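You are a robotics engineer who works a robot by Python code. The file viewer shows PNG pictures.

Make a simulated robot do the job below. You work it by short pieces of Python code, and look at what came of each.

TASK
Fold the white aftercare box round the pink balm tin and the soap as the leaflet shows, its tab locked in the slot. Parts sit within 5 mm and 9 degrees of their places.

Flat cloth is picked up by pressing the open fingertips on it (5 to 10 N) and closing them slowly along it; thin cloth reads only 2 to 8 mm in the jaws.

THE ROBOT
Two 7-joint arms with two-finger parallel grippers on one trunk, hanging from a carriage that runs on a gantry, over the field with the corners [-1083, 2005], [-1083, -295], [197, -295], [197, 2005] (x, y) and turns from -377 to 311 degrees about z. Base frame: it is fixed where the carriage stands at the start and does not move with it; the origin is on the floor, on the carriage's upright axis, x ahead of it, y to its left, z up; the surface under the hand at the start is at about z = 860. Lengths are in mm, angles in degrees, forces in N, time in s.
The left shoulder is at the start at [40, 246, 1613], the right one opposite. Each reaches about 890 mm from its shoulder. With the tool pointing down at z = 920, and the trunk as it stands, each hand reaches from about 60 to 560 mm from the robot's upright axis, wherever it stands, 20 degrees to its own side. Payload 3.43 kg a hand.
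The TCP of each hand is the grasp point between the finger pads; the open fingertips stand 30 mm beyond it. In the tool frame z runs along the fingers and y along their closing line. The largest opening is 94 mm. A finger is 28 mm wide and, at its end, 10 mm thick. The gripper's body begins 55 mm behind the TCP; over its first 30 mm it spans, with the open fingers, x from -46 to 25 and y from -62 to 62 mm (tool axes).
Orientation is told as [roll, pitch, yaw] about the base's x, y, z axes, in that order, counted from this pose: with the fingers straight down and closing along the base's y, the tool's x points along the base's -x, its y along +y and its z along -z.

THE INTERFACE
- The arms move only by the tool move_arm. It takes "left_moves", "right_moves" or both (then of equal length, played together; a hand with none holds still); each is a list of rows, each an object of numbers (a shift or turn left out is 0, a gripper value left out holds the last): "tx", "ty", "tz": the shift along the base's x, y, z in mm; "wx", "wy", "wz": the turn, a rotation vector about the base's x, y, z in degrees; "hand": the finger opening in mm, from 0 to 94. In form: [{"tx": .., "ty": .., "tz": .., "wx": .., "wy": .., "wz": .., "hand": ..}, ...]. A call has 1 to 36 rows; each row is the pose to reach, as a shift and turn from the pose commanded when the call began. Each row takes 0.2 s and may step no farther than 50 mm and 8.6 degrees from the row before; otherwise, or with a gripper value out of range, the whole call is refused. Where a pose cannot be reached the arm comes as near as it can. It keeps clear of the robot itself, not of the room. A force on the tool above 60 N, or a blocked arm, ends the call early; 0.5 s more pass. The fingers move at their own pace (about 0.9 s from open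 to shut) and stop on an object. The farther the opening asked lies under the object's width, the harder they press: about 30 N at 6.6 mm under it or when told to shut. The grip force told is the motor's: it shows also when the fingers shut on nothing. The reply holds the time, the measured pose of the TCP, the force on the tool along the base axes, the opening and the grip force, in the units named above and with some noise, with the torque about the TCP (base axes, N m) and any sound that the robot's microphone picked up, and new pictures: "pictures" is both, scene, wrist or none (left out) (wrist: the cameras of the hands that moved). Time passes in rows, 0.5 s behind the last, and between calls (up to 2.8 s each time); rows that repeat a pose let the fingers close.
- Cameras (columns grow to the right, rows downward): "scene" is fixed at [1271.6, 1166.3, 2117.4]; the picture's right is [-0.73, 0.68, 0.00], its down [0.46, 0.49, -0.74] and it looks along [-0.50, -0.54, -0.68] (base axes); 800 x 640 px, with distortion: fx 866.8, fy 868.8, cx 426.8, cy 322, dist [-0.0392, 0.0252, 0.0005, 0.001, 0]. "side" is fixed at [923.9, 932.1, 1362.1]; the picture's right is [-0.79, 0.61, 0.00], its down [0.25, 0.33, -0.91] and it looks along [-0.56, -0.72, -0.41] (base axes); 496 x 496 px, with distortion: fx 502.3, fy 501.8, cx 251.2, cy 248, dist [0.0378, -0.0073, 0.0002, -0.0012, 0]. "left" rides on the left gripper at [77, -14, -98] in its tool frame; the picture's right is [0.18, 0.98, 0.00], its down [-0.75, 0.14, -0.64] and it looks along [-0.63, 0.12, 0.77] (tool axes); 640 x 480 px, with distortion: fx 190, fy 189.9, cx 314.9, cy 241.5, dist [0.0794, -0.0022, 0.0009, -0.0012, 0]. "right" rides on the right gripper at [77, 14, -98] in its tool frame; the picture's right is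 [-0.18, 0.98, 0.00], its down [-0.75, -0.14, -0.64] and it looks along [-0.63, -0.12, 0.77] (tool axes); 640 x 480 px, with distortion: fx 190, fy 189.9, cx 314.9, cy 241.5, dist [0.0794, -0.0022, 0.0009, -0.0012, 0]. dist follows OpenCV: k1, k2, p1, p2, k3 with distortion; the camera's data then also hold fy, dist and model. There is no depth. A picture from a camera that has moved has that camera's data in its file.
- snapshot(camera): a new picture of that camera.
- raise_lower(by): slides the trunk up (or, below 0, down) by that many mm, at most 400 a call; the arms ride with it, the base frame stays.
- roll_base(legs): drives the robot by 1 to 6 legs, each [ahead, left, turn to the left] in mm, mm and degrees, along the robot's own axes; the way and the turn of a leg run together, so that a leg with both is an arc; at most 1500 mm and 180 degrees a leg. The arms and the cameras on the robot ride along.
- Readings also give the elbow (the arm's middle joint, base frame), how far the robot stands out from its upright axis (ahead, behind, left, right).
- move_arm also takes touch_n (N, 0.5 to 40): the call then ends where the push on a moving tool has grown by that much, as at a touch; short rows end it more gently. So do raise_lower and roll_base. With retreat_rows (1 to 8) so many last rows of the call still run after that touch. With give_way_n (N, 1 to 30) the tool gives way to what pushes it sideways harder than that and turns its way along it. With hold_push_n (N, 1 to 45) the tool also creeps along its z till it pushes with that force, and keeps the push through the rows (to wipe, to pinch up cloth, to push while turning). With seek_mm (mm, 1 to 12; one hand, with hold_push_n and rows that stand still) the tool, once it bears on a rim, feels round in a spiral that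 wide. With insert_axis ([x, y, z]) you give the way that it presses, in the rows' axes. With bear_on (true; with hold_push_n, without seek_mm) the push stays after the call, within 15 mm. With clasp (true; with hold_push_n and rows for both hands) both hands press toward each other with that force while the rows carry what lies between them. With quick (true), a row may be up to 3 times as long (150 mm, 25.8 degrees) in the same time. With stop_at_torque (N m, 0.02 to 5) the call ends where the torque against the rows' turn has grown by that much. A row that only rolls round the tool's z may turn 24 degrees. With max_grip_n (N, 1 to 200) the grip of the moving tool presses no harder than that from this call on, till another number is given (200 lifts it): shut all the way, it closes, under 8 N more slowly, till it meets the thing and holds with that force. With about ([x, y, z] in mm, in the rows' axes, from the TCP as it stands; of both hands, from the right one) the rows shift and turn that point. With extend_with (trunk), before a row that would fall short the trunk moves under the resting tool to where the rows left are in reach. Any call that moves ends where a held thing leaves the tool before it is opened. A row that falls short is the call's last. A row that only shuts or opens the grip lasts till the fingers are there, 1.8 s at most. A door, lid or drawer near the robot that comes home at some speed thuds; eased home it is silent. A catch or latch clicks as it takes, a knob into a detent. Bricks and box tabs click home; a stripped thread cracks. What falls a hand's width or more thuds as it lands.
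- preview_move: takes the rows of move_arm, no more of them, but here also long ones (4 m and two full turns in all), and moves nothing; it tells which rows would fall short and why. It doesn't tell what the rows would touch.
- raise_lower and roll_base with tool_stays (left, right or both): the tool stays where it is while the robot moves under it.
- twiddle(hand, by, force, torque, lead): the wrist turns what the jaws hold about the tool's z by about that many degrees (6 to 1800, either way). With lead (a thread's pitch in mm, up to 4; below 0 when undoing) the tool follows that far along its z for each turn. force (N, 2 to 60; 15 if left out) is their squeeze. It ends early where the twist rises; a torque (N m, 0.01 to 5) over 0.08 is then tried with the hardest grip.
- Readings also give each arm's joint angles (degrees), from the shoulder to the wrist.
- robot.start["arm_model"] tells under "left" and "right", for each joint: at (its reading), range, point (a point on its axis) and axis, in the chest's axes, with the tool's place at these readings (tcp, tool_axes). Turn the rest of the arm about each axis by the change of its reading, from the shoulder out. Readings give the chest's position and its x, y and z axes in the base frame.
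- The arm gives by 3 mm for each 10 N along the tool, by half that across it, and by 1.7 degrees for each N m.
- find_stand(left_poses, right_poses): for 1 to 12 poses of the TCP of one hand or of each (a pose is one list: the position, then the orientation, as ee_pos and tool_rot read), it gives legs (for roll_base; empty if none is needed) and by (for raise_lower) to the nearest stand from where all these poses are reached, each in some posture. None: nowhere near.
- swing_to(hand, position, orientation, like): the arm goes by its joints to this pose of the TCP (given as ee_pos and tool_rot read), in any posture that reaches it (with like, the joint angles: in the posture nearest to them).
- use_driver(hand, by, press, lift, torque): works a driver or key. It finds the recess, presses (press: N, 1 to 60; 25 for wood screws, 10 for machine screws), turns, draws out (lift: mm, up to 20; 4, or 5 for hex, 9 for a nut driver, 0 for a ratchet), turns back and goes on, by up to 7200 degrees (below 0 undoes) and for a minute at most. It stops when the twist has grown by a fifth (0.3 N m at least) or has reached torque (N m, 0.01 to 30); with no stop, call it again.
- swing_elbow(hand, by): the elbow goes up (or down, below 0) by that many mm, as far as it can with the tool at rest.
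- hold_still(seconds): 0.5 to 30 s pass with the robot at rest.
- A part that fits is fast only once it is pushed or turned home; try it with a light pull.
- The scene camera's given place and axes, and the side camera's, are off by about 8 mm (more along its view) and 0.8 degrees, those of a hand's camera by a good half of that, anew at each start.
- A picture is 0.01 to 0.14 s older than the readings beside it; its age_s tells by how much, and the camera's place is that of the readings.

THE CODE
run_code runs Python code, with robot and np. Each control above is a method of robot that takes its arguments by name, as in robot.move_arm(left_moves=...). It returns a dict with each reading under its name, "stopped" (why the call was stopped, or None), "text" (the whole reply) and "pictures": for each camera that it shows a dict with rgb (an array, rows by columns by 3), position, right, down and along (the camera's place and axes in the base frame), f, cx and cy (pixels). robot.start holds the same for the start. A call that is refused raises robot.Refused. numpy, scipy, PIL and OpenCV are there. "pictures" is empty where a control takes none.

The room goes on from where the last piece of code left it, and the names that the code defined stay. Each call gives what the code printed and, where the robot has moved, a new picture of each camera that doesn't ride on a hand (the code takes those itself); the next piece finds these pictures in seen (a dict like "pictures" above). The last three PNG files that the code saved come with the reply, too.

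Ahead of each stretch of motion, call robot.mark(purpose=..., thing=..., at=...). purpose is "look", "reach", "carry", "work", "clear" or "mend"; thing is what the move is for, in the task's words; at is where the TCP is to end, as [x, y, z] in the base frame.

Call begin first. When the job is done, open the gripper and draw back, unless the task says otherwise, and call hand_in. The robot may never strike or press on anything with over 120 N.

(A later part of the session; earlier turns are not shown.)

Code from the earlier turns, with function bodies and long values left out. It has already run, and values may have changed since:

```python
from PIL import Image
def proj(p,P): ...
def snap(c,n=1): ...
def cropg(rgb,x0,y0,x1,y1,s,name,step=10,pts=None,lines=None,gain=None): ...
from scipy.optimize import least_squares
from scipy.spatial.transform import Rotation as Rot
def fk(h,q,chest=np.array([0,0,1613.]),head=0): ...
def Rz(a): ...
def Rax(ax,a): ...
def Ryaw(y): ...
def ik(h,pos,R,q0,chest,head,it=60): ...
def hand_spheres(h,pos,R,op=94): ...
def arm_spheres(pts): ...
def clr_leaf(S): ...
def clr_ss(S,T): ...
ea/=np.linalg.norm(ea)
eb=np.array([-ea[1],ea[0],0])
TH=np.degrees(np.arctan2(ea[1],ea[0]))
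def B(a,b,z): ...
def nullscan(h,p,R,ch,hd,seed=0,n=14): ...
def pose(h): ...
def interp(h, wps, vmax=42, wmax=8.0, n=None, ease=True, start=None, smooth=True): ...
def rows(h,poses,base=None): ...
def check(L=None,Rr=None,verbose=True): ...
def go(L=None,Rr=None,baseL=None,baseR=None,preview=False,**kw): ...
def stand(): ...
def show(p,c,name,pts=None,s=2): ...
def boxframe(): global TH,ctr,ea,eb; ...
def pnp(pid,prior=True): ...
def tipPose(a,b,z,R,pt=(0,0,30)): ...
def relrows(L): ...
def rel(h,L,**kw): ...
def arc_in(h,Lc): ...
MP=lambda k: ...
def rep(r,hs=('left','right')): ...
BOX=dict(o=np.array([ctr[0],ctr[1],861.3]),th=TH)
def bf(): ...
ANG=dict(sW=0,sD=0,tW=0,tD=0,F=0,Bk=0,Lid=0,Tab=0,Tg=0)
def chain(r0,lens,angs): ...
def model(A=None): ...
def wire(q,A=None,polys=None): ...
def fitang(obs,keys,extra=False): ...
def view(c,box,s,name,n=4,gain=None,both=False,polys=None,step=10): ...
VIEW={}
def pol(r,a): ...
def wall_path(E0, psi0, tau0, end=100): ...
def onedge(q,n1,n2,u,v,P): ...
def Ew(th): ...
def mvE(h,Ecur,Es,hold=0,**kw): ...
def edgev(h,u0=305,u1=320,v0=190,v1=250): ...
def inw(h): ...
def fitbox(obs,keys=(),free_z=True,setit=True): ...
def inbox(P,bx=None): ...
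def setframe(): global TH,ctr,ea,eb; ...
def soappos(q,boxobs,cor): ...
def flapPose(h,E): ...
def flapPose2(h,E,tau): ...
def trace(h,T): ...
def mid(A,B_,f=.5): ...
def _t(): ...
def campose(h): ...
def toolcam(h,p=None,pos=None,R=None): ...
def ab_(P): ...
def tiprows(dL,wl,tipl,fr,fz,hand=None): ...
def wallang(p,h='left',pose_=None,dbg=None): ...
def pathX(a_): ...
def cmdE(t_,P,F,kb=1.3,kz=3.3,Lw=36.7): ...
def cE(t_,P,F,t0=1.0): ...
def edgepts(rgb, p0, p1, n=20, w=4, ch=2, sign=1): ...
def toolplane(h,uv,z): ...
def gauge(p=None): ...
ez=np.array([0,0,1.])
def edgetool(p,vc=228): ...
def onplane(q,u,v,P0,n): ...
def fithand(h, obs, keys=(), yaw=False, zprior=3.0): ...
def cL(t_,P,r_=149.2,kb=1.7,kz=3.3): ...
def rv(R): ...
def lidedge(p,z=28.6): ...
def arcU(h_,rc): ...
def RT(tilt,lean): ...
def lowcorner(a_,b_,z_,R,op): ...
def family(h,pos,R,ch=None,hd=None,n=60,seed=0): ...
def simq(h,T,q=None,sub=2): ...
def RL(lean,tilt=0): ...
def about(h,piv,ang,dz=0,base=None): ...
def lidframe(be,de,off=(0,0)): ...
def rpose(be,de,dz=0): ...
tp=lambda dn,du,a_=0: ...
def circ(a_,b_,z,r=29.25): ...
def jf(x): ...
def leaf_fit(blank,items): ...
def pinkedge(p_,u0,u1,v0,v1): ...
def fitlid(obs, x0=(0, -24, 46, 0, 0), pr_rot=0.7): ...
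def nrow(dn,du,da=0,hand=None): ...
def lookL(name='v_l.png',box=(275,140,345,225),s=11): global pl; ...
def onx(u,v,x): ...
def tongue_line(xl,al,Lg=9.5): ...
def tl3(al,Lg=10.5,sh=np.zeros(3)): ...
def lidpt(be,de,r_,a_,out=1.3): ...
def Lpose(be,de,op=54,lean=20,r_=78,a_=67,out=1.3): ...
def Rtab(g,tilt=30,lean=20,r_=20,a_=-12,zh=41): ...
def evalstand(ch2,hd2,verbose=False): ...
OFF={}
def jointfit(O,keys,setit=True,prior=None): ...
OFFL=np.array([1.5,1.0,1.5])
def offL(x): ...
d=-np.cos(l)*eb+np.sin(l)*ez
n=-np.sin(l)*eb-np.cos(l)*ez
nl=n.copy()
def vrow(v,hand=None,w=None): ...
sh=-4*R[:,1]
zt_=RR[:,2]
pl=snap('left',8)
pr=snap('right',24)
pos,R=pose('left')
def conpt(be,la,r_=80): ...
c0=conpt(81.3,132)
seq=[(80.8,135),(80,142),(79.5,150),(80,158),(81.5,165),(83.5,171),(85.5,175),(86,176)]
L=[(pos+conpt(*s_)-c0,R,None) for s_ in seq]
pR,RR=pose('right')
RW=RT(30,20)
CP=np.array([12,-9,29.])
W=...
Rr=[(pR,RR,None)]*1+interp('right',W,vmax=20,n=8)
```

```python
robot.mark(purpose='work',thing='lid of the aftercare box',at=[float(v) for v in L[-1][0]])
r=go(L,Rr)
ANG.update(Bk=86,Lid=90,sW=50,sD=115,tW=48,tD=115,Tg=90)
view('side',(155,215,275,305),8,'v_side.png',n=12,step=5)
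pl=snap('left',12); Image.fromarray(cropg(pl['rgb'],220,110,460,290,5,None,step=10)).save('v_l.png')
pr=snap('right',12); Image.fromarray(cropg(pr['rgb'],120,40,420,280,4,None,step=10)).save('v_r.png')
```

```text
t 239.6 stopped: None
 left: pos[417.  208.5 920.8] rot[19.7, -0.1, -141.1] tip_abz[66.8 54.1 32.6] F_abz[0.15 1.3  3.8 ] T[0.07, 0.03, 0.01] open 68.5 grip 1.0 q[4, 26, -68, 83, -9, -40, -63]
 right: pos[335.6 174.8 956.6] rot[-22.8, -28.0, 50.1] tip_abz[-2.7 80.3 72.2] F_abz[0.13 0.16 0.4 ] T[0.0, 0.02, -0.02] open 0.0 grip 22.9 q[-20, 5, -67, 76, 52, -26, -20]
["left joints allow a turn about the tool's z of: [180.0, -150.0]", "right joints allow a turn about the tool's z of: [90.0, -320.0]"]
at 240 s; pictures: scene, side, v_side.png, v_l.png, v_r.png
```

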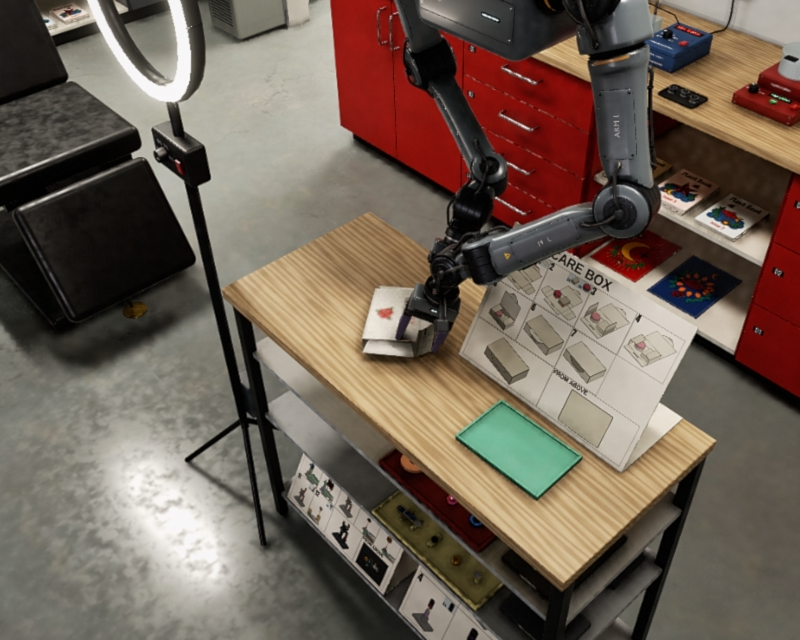

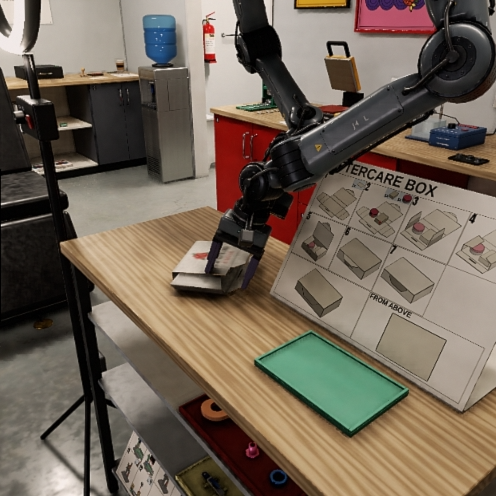

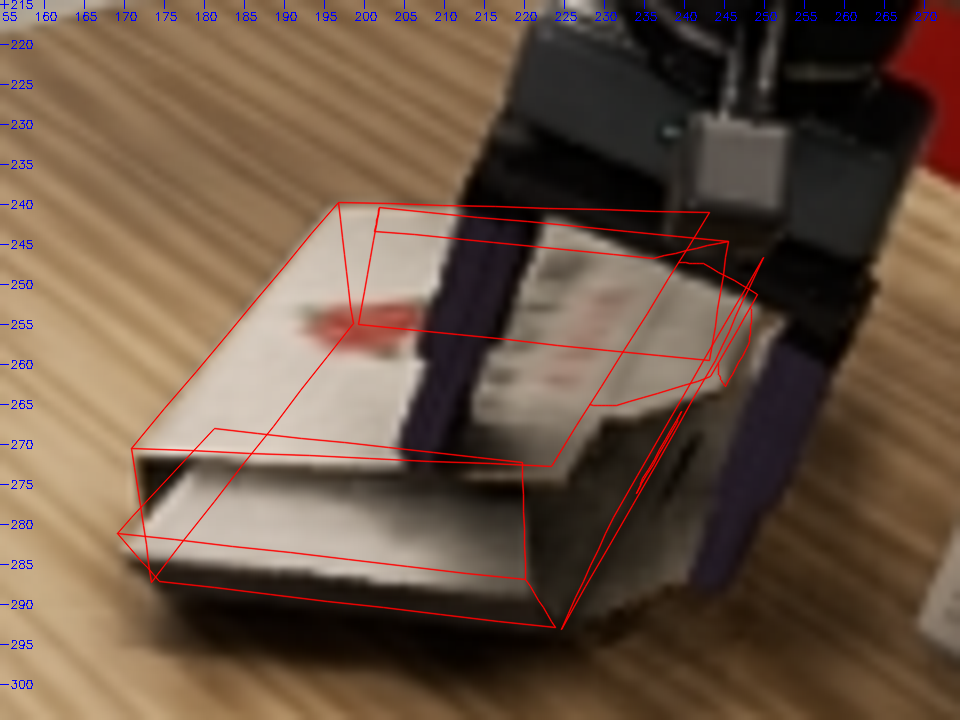

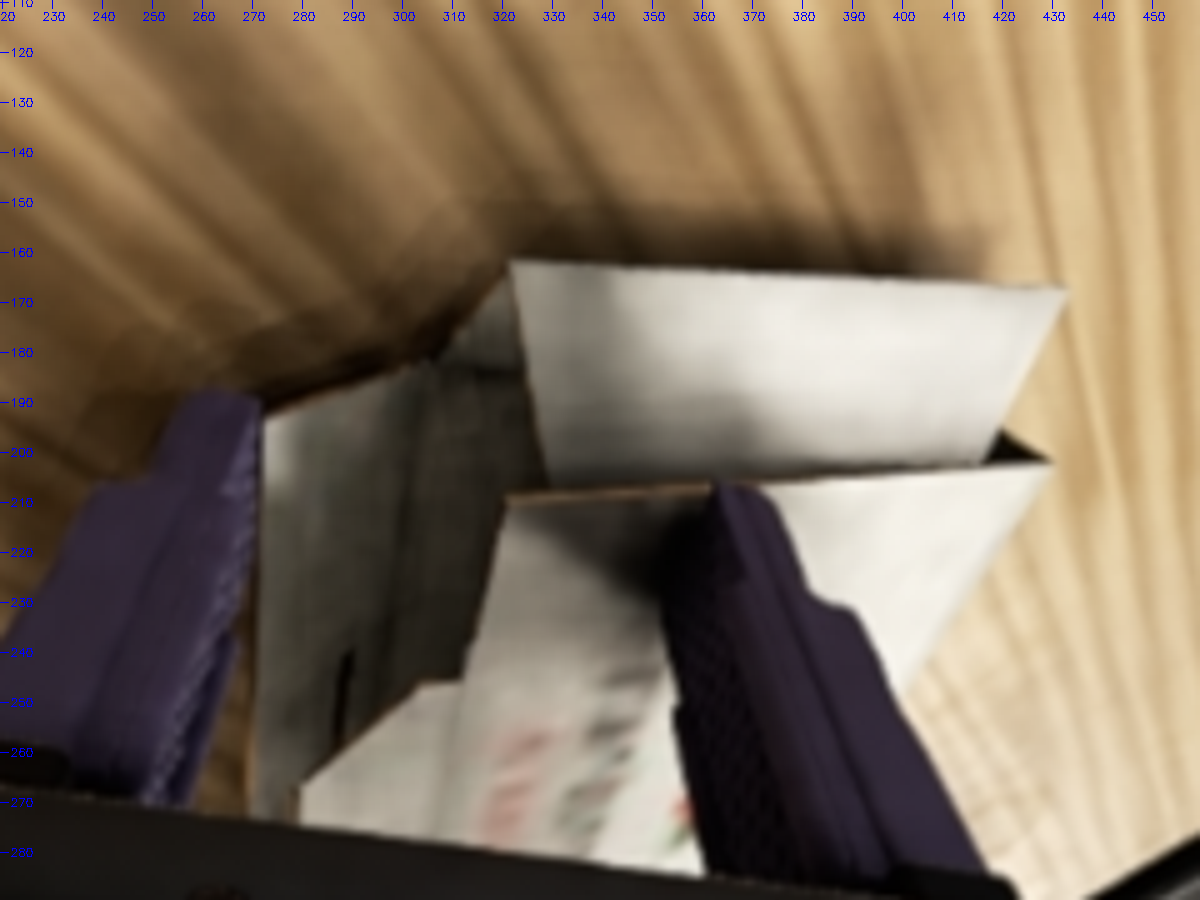

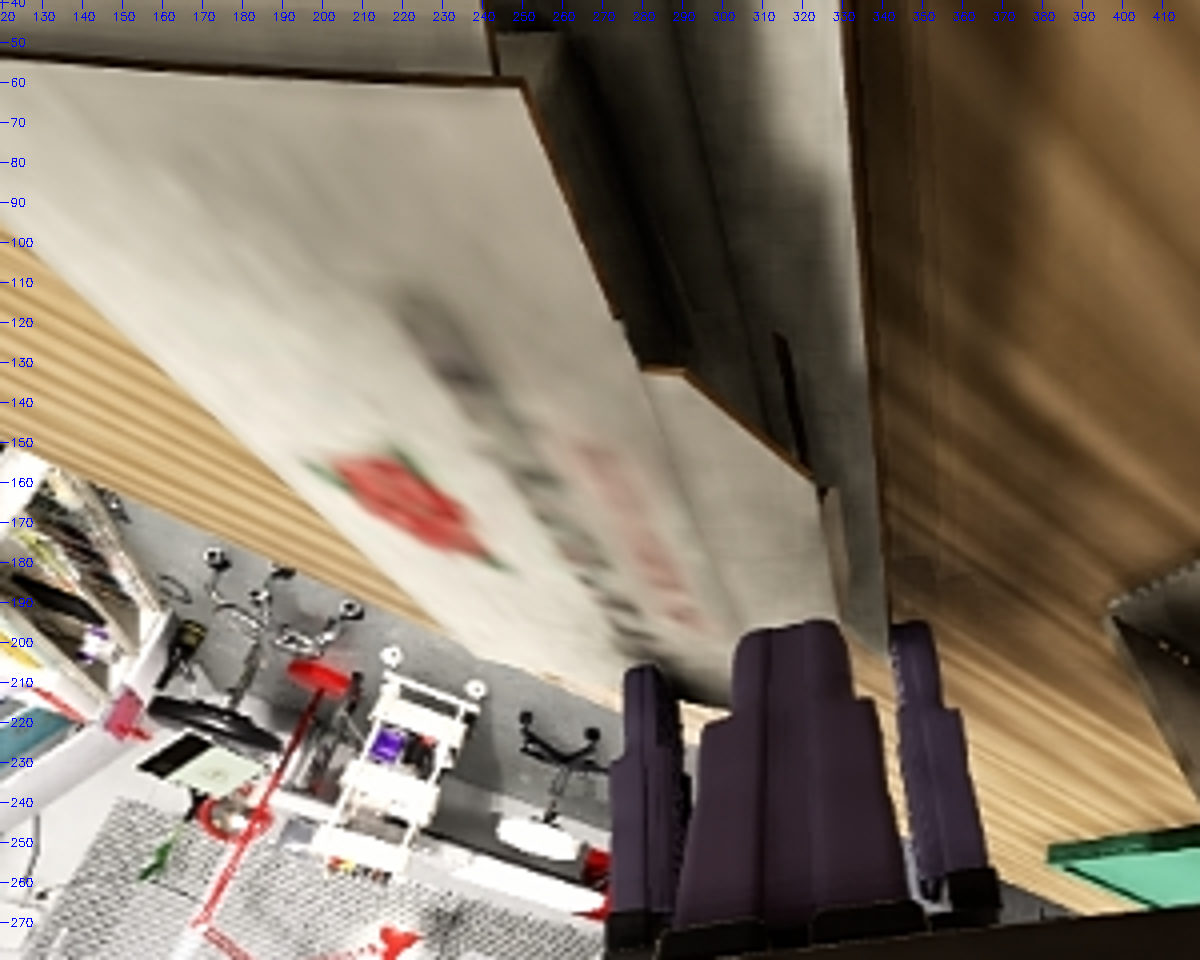

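```python
O={'left':[('t1F',321.7,162),('t1B',432.7,167.5),('f1T',272,193.5),('f0T',304,182),('b2T',321,209),('b1T',429.3,202),('tb0T',312,245.5),('tb1T',303.5,246),('tb2T',279.5,267),('slmT',289,240)],
'right':[('b2S',249.8,60),('tb0S',280,131.5),('tb1S',290,132),('tb2S',324,160),('slmS',314,123),('f1T',341.3,202.5)],
'side':[('t1B',169.2,283),('t1F',221,289),('b1T',171.3,271.5),('b2T',225.2,274.8),('f1T',240.5,287.5)]}
ANG.update(F=35,tW=38,Tab=0.5)
jointfit(O,['tW','F','Bk','Lid','Tab'])
P=model()
for n in('f1T','b1T','b2T','tb2T'): print(n,(inbox(P[n])+[0,0,1.3]).round(1))
def trueP(h,pt):
    pos,R=pose(h); o=OFF[h]; return inbox(pos+Rot.from_rotvec(np.radians(o[3:])).as_matrix()@R@np.array(pt,float)+o[0]*ea+o[1]*eb+o[2]*ez)+[0,0,1.3]
print('left rear',trueP('left',(0,34.2,30)).round(1),'front',trueP('left',(0,-34.2,30)).round(1),'right cp',trueP('right',CP).round(1),TH)
pr=snap('right',12); Image.fromarray(pr['rgb']).resize((1280,960),Image.BICUBIC).save('v_r.png')
Image.fromarray(cropg(pr['rgb'],315,170,375,230,15,None,step=5,gain=(0,170))).save('v_r2.png')
view('side',(205,260,265,305),16,'v_side.png',n=24,step=5,both=True)
```

```text
{'tW': (42.6, 0.8), 'F': (31.2, 1.1), 'Bk': (89.5, 0.6), 'Lid': (88.4, 0.7), 'Tab': (-2.6, 1.4)} box [ 1.7 -0.1  0.9] [1.3 1.  0.4]
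left offset [ 3.   2.   1.  -0.3 -0.5 -0. ]
right offset [-0.   2.   2.6  1.1 -0.6  0.4]
res [2.7 1.8] rms 0.77
f1T [80.  86.  20.3]
b1T [ 80.  -55.1  39.8]
b2T [80.  55.8 44. ]
tb2T [26.  82.7 46.3]
left rear [68.5 22.8 45.4] front [69.6 87.  21.8] right cp [-13.5  72.6  72.9] 39.85368980804729
at 240 s; pictures: v_r.png, v_r2.png, v_side.png
```

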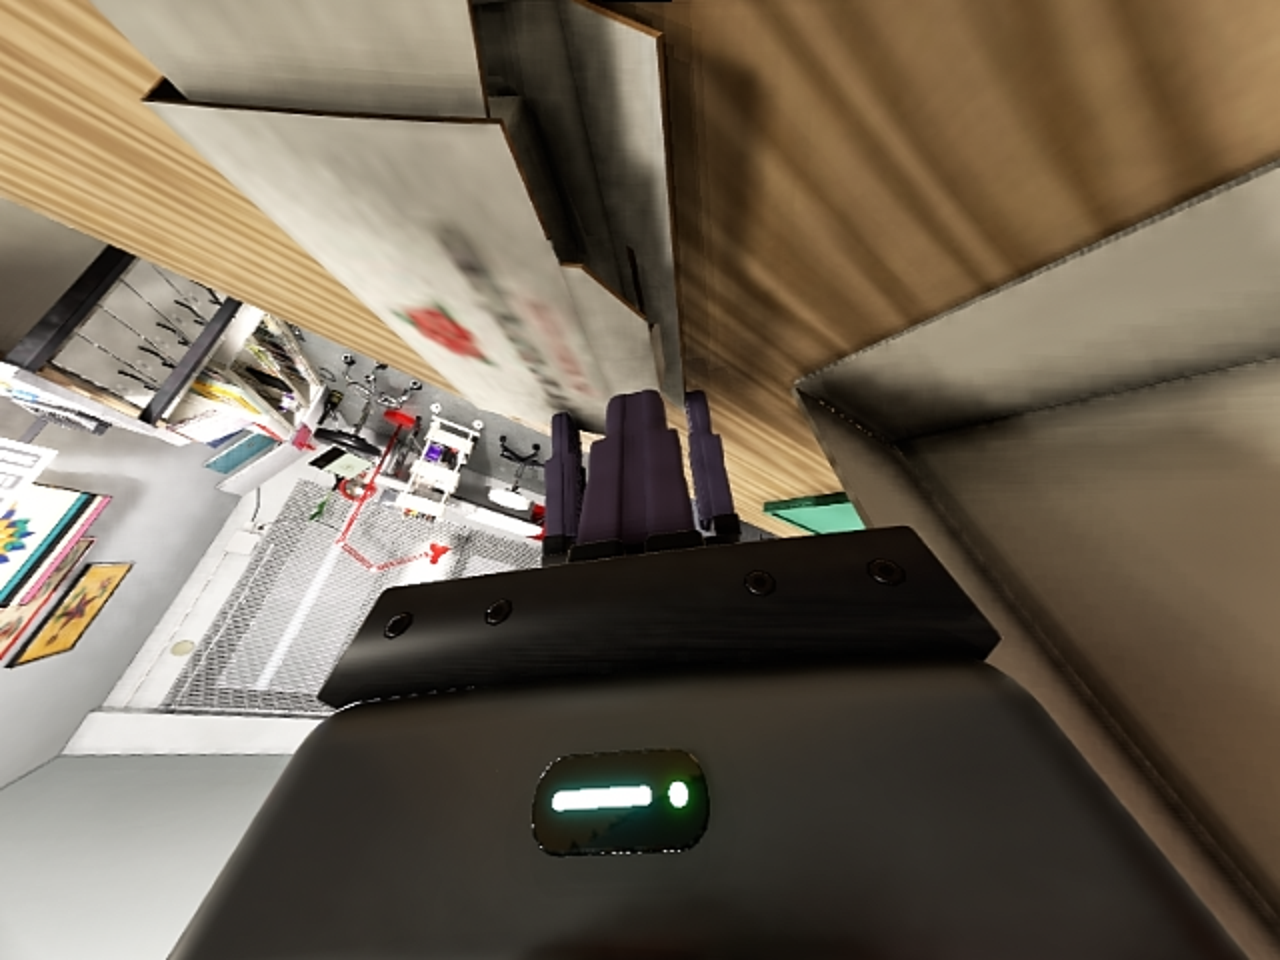

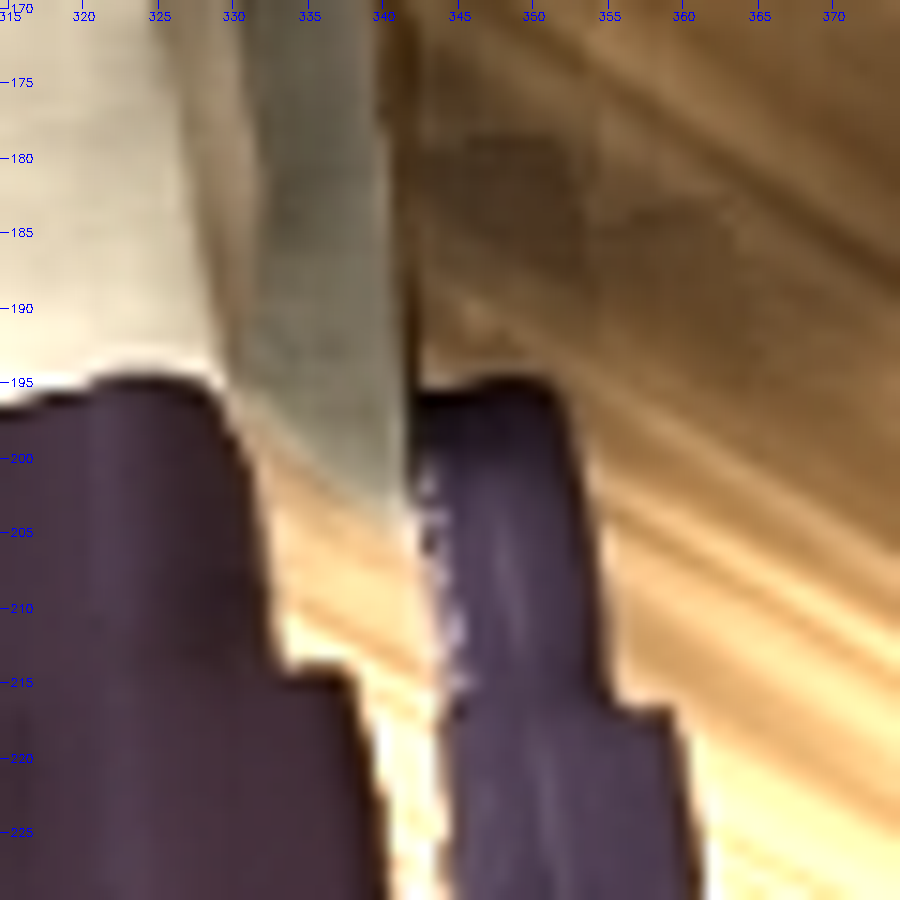

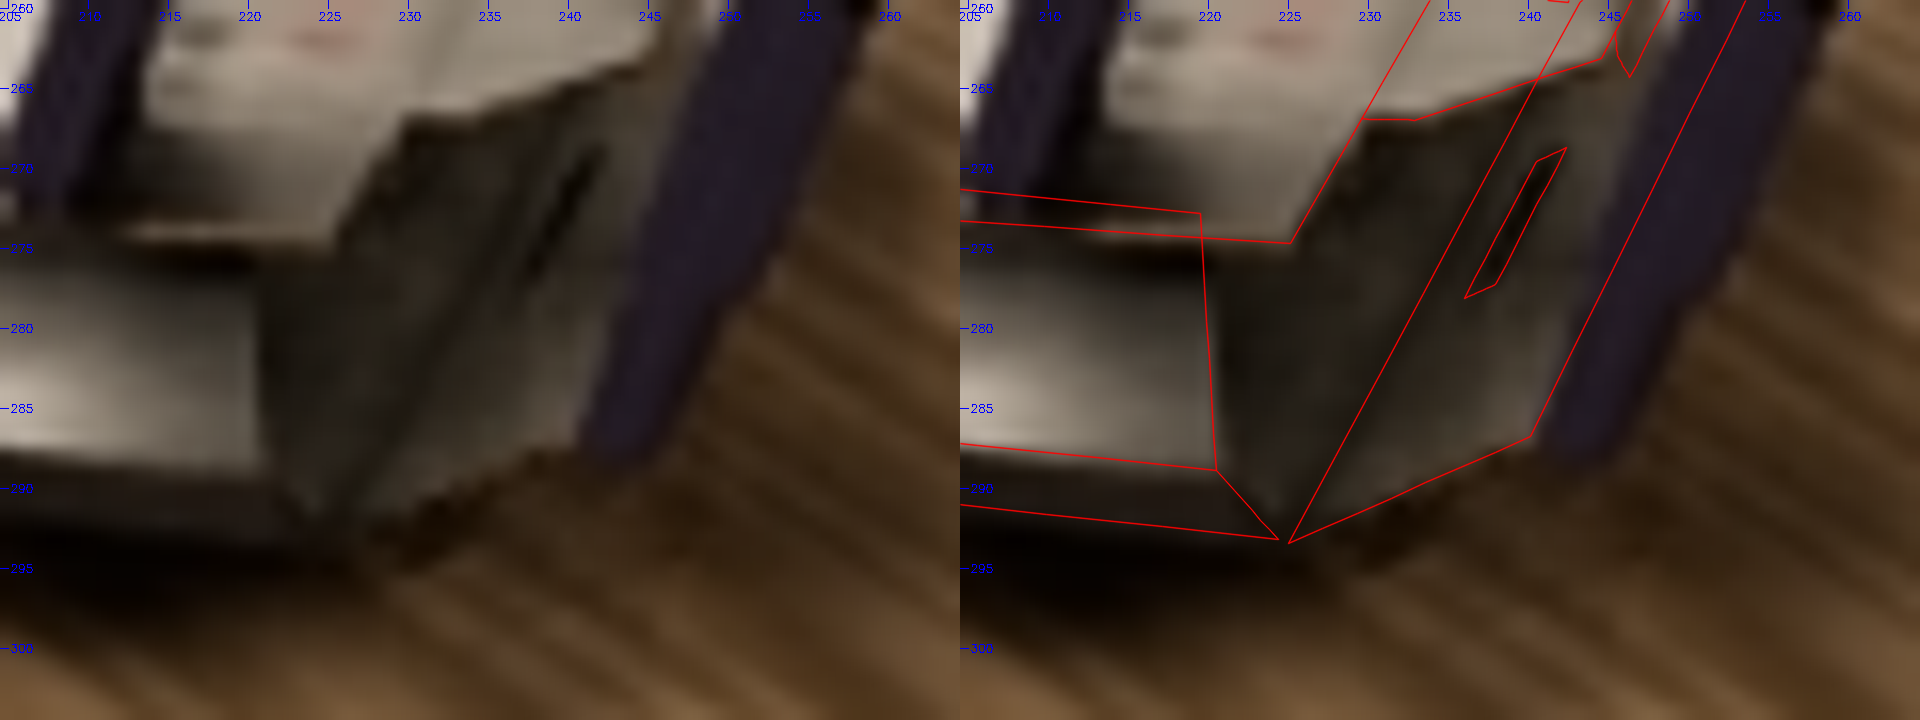

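```python
pos,R=pose('left'); yf=-R[:,1]
robot.mark(purpose='mend',thing='front wall of the aftercare box',at=[float(v) for v in pos+2*yf])
r=rel('left',[vrow(0.8*yf,72),vrow(2*yf,72)])
pl=snap('left',12); Image.fromarray(cropg(pl['rgb'],220,140,460,290,5,None,step=10)).save('v_l.png')
pr=snap('right',12); Image.fromarray(cropg(pr['rgb'],220,0,420,240,4.5,None,step=10)).save('v_r.png')
view('side',(155,215,275,305),8,'v_side.png',n=12,step=5)
```

```text
t 240.5 stopped: None
 left: pos[416.  209.  918.2] rot[20.2, 0.0, -141.1] tip_abz[65.5 53.9 30. ] F_abz[-0.2  -0.09 -0.1 ] T[-0.05, 0.01, 0.0] open 72.6 grip 0.9 q[4, 26, -68, 82, -8, -40, -63]
 right: pos[335.4 174.3 956.8] rot[-22.9, -28.0, 50.2] tip_abz[-3.6 80.2 72.4] F_abz[-0.22 -0.73  0.6 ] T[-0.02, 0.03, 0.01] open 0.0 grip 22.9 q[-20, 5, -67, 76, 52, -26, -20]
at 241 s; pictures: scene, side, v_l.png, v_r.png, v_side.png
```

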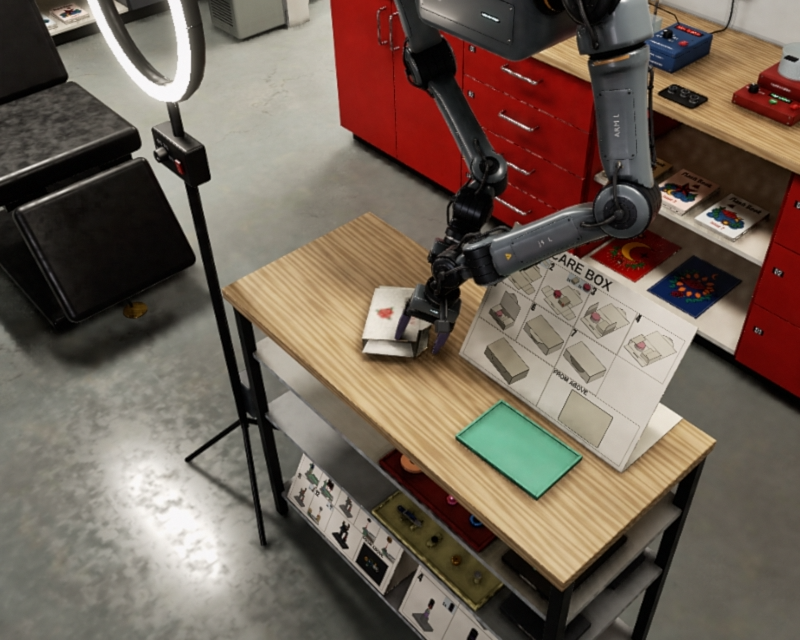

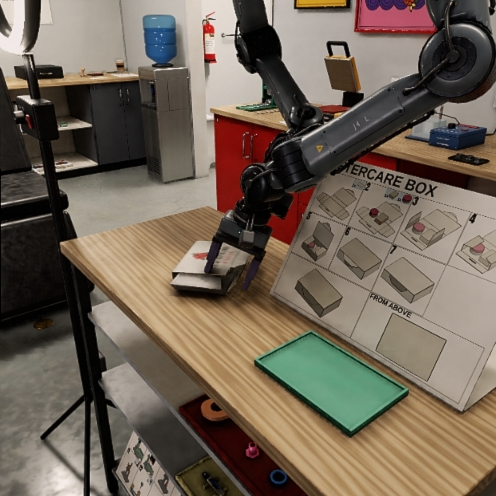

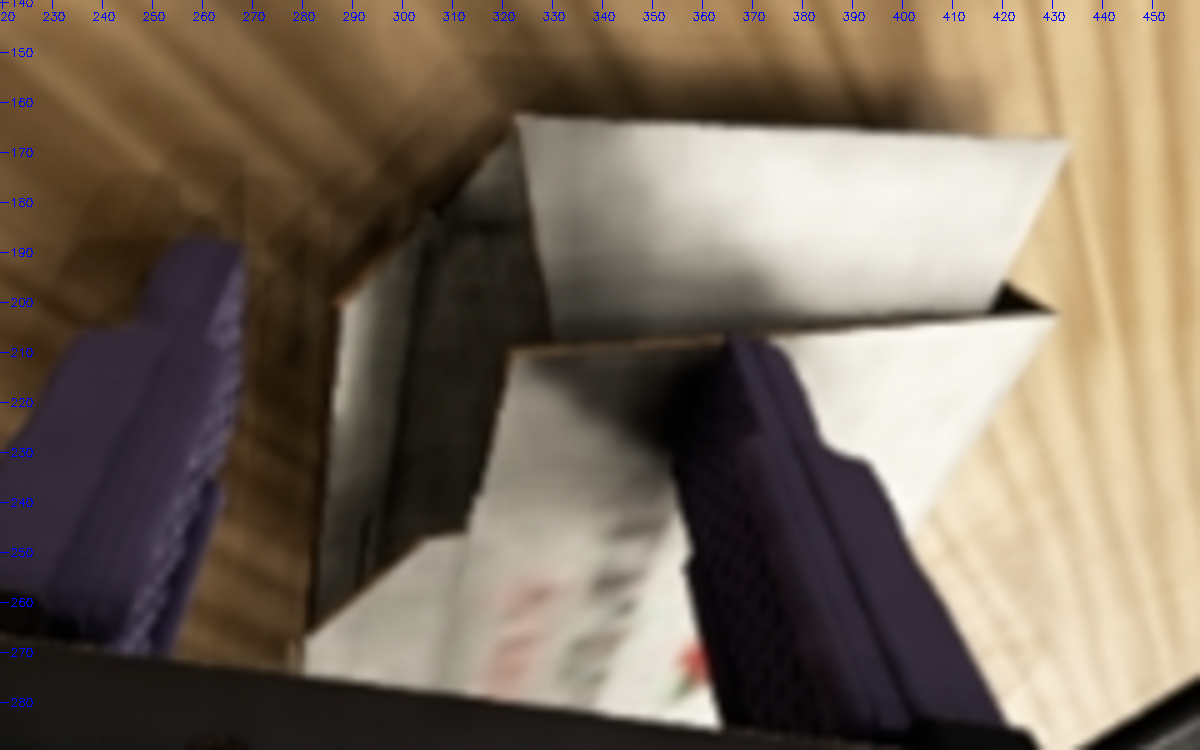

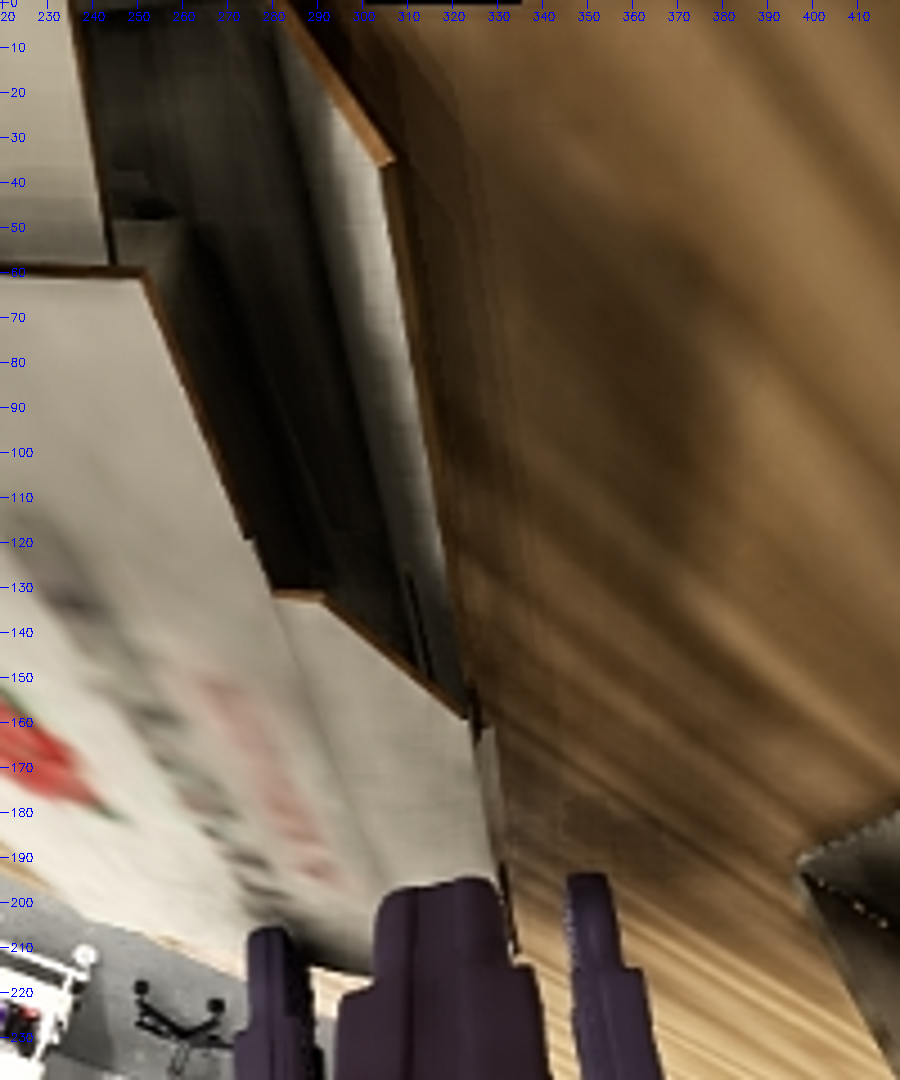

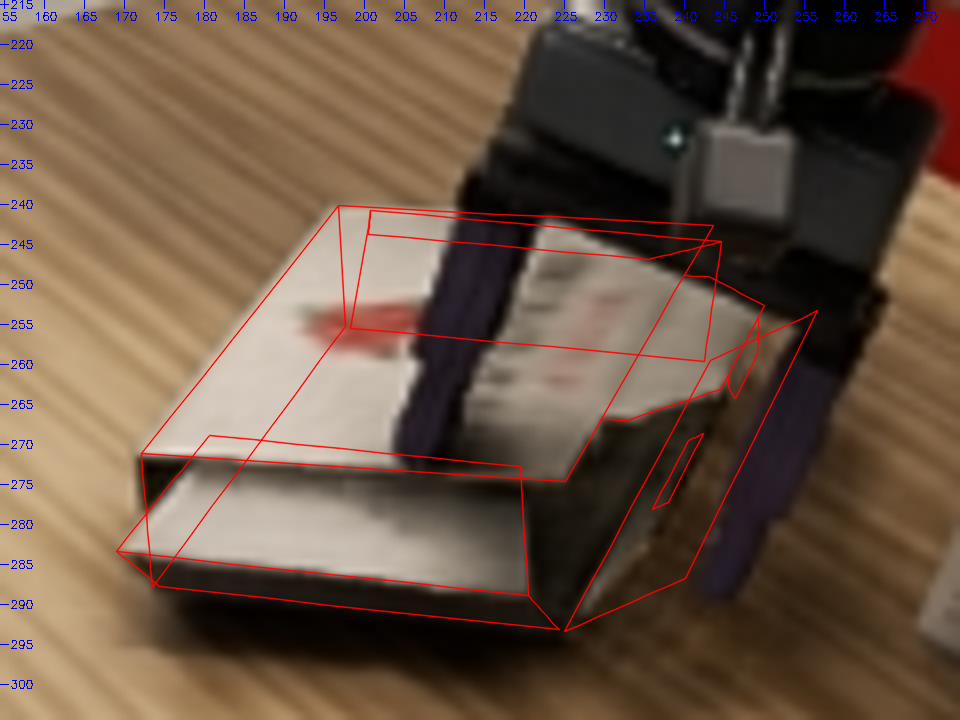

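```python
def clamp_rows(op0,ops,dlean,dz,db=0,lag=1):
    pos,R=pose('left'); c=pos+R@np.array([0,op0/2,30.]); n=len(ops)+lag; out=[]
    opl=[op0]*lag+list(ops); cmd=list(ops)+[ops[-1]]*lag
    for i in range(n):
        f=(i+1)/n; Ri=Rax(ea,-dlean*f)@R; p=c+dz*f*ez+db*f*eb-Ri@np.array([0,opl[i]/2,30.]); out.append(vrow(p-pos,cmd[i],-dlean*f*ea))
    return out
rw=clamp_rows(72,[67,62,57,52.5,48,44],3.5,-2.3)
pos,R=pose('left'); robot.mark(purpose='work',thing='front wall of the aftercare box',at=[float(v) for v in pos+rw[-1][0]*ea+rw[-1][1]*eb+rw[-1][2]*ez])
r=rel('left',rw)
ANG.update(F=78,Lid=89.5)
def look3(lb=(240,140,460,290),rb=(200,0,400,240)):
    global pl,pr
    pl=snap('left',12); Image.fromarray(cropg(pl['rgb'],*lb,1200/(lb[2]-lb[0]),None,step=10)).save('v_l.png')
    pr=snap('right',12); Image.fromarray(cropg(pr['rgb'],*rb,1080/(rb[3]-rb[1]),None,step=10)).save('v_r.png')
    view('side',(155,225,265,305),10,'v_side.png',n=16,step=5)
look3()
```

```text
t 242.8 stopped: None
 left: pos[422.4 199.  920.3] rot[23.3, 0.1, -141.1] tip_abz[64.  40.7 32.7] F_abz[ 1.57 -0.14  1.1 ] T[-0.05, -0.02, 0.03] open 44.4 grip 0.1 q[4, 26, -69, 82, -6, -37, -64]
 right: pos[335.3 174.4 956.8] rot[-22.9, -28.0, 50.2] tip_abz[-3.6 80.3 72.4] F_abz[-0.03  0.28 -0.3 ] T[-0.01, 0.02, 0.01] open 0.0 grip 22.4 q[-20, 5, -67, 76, 52, -26, -20]
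at 243 s; pictures: scene, side, v_l.png, v_r.png, v_side.png
```

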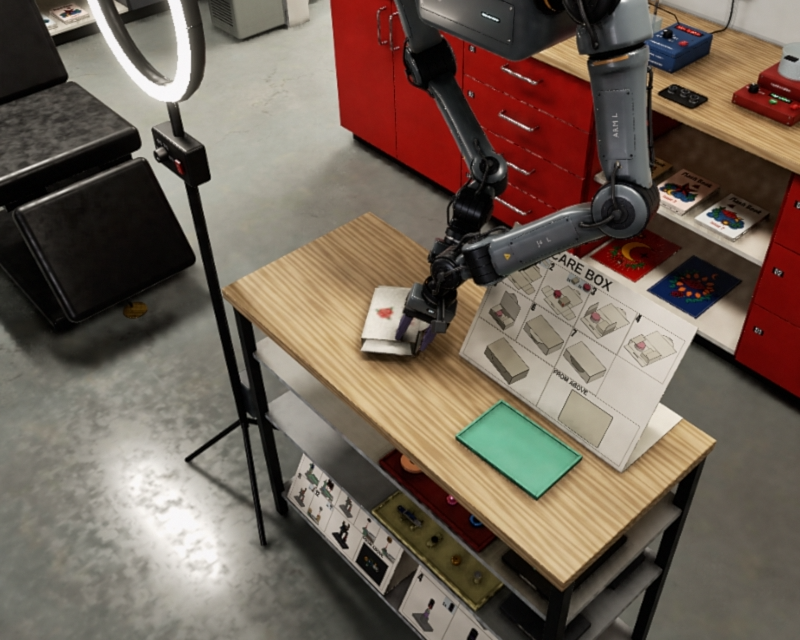

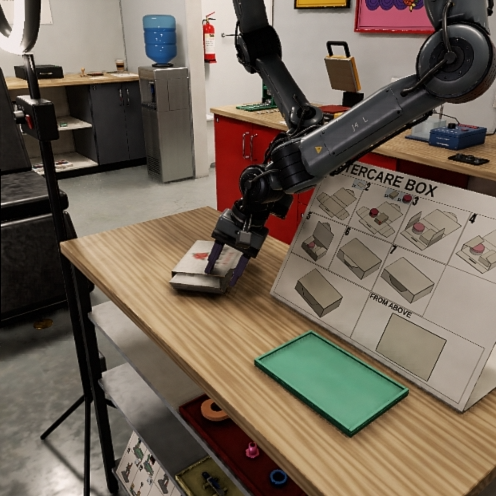

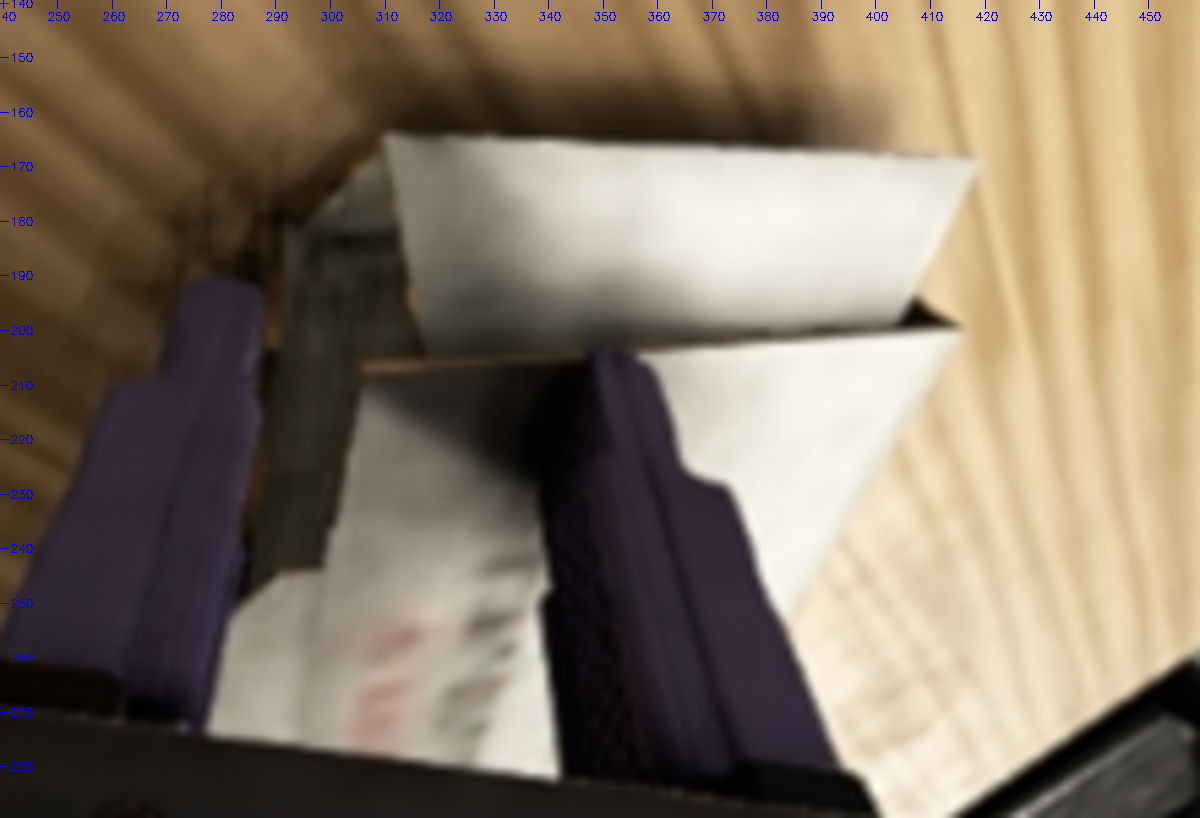

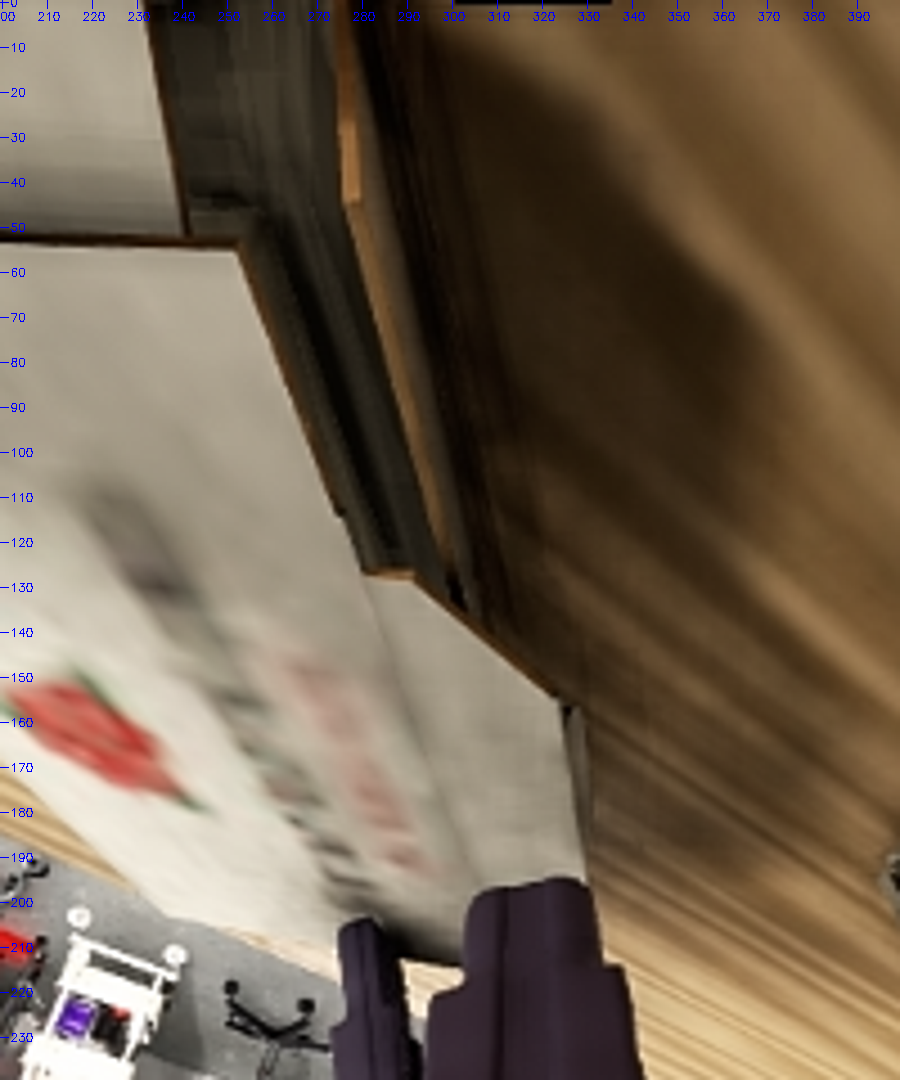

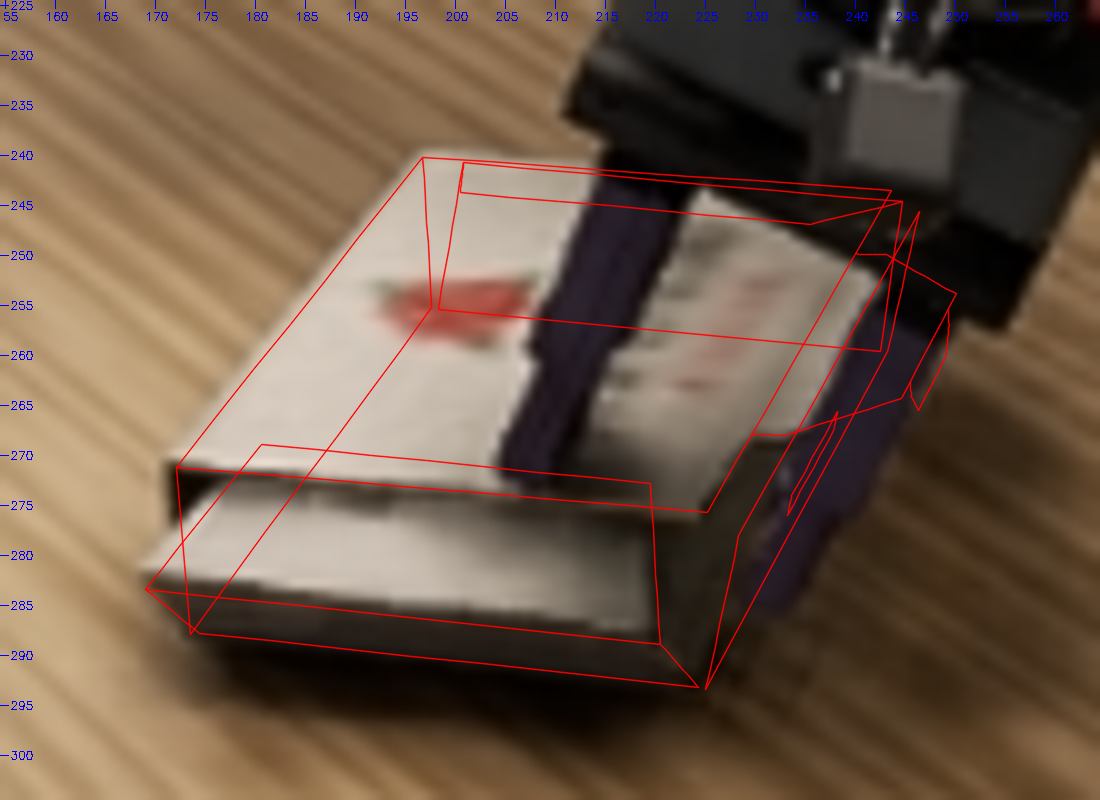

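```python
TILT=np.zeros(3)
def fullfit(O,keys,prior=None,setit=True):
    global TILT
    BOX0=dict(o=BOX['o'].copy(),th=BOX['th']); nk=len(keys); cams=list(O); A0=np.array([ANG[k] for k in keys],float)
    def pts(x):
        BOX['o']=BOX0['o']+x[nk]*ea+x[nk+1]*eb; BOX['th']=BOX0['th']+x[nk+2]
        P=model(dict(zip(keys,x[:nk]))); P['slmT']=(P['slloT']+P['slhiT'])/2; P['slmS']=(P['slloS']+P['slhiS'])/2
        Q=Rot.from_rotvec(np.radians(x[nk+4]*ea+x[nk+5]*eb)).as_matrix()
        return {k:BOX['o']+Q@(v-BOX['o'])+x[nk+3]*ez for k,v in P.items()}
    def f(x):
        P=pts(x); res=[]
        for i,c in enumerate(cams):
            d=x[nk+6+6*i:nk+9+6*i]; w_=x[nk+9+6*i:nk+12+6*i]
            if c in('left','right'):
                pos,R=pose(c); q=toolcam(c,None,pos+d[0]*ea+d[1]*eb+d[2]*ez,Rot.from_rotvec(np.radians(w_)).as_matrix()@R); sg=2.5; w=0.7
            else: q=dict(VIEW[c]); q['position']=q['position']+d[0]*ea+d[1]*eb+d[2]*ez; sg=0.6; w=0.5
            res+=[(proj(q,P[n])-[u,v])/w for n,u,v in O[c]]+[(d-([1,1,1.5] if c in('left','right') else 0))/sg,w_/(0.6 if c in('left','right') else 0.03)]
        res.append((x[:nk]-A0)/np.array([(prior or {}).get(k,20) for k in keys]))
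        res.append([min(P[n][2]-861.3 for n in('f0S','f0T','b0S','b0T'))/0.3])
        return np.concatenate(res)
    s=least_squares(f,np.r_[A0,np.zeros(6+6*len(cams))]); f(s.x); sd=np.sqrt(np.diag(np.linalg.inv(s.jac.T@s.jac))); P=pts(s.x)
    print({k:(round(v,1),round(e,1)) for k,v,e in zip(keys,s.x[:nk].tolist(),sd.tolist())},'box a,b,yaw,z,rot_a,rot_b',s.x[nk:nk+6].round(1))
    print('corner lift',{n:round(P[n][2]-861.3,1) for n in('f0S','f0T','b0S','b0T')})
    for i,c in enumerate(cams):
        if c in('left','right'): OFF[c]=s.x[nk+6+6*i:nk+12+6*i].copy(); print(c,'offset',OFF[c].round(1))
    print('res',s.fun.round(1)[np.abs(s.fun)>1.8],'rms',np.sqrt((s.fun**2).mean()).round(2))
    ANG.update(dict(zip(keys,s.x[:nk].tolist())))
    if setit: setframe()
    else: BOX.update(BOX0)
    Pm=model(); print('in base frame:',{n:(inbox(Pm[n])+[0,0,1.3]).round(1)[1:].tolist() for n in('f1T','b2T','b1T','tb2T','tg2T')}); return P
Image.fromarray(pr['rgb']).resize((1280,960),Image.BICUBIC).save('v_r2.png')
O={'left':[('t1F',310,164.2),('t1B',418.3,168.3),('f1T',289,204),('t0F',295.5,181.5),('b2T',306,206.7),('b1T',415.3,199.5),('tb0T',299,244.2),('tb1T',290,244.5)],
'right':[('b2S',252,53.3),('f1S',277,44),('tb0S',280.5,126.3),('tb1S',291,127.3),('tb2S',324,155)],
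'side':[('t1B',168.3,281.5),('t1F',219.5,287.3),('b1T',171,270.8),('b2T',224.5,276.3),('b1S',196.5,239.7),('t0B',173,287)]}
P=fullfit(O,['tW','F','Bk','Lid','Tab'],prior={'Tab':2})
print('left rear',trueP('left',(0,22.2,30)).round(1),'front',trueP('left',(0,-22.2,30)).round(1))
view('scene',(350,280,450,370),10,'v_scene.png',n=12,step=5)
```

```text
{'tW': (46.1, 0.8), 'F': (68.5, 0.8), 'Bk': (91.9, 0.7), 'Lid': (87.6, 0.7), 'Tab': (-2.7, 1.4)} box a,b,yaw,z,rot_a,rot_b [-2.1 -3.3 -0.2  0.1 -0.   0.1]
corner lift {'f0S': np.float64(0.1), 'f0T': np.float64(-0.0), 'b0S': np.float64(0.2), 'b0T': np.float64(-0.0)}
left offset [ 3.1  1.9  1.6 -0.3 -0.1  0.4]
right offset [ 0.2  1.5  1.9  0.  -0.1 -0.2]
res [-2.2] rms 0.61
in base frame: {'f1T': [68.0, 35.5], 'b2T': [57.5, 40.7], 'b1T': [-53.5, 39.8], 'tb2T': [84.5, 42.1], 'tg2T': [85.0, 33.2]}
left rear [69.  25.7 43.3] front [69.2 66.3 25.5]
at 243 s; pictures: v_r2.png, v_scene.png
```

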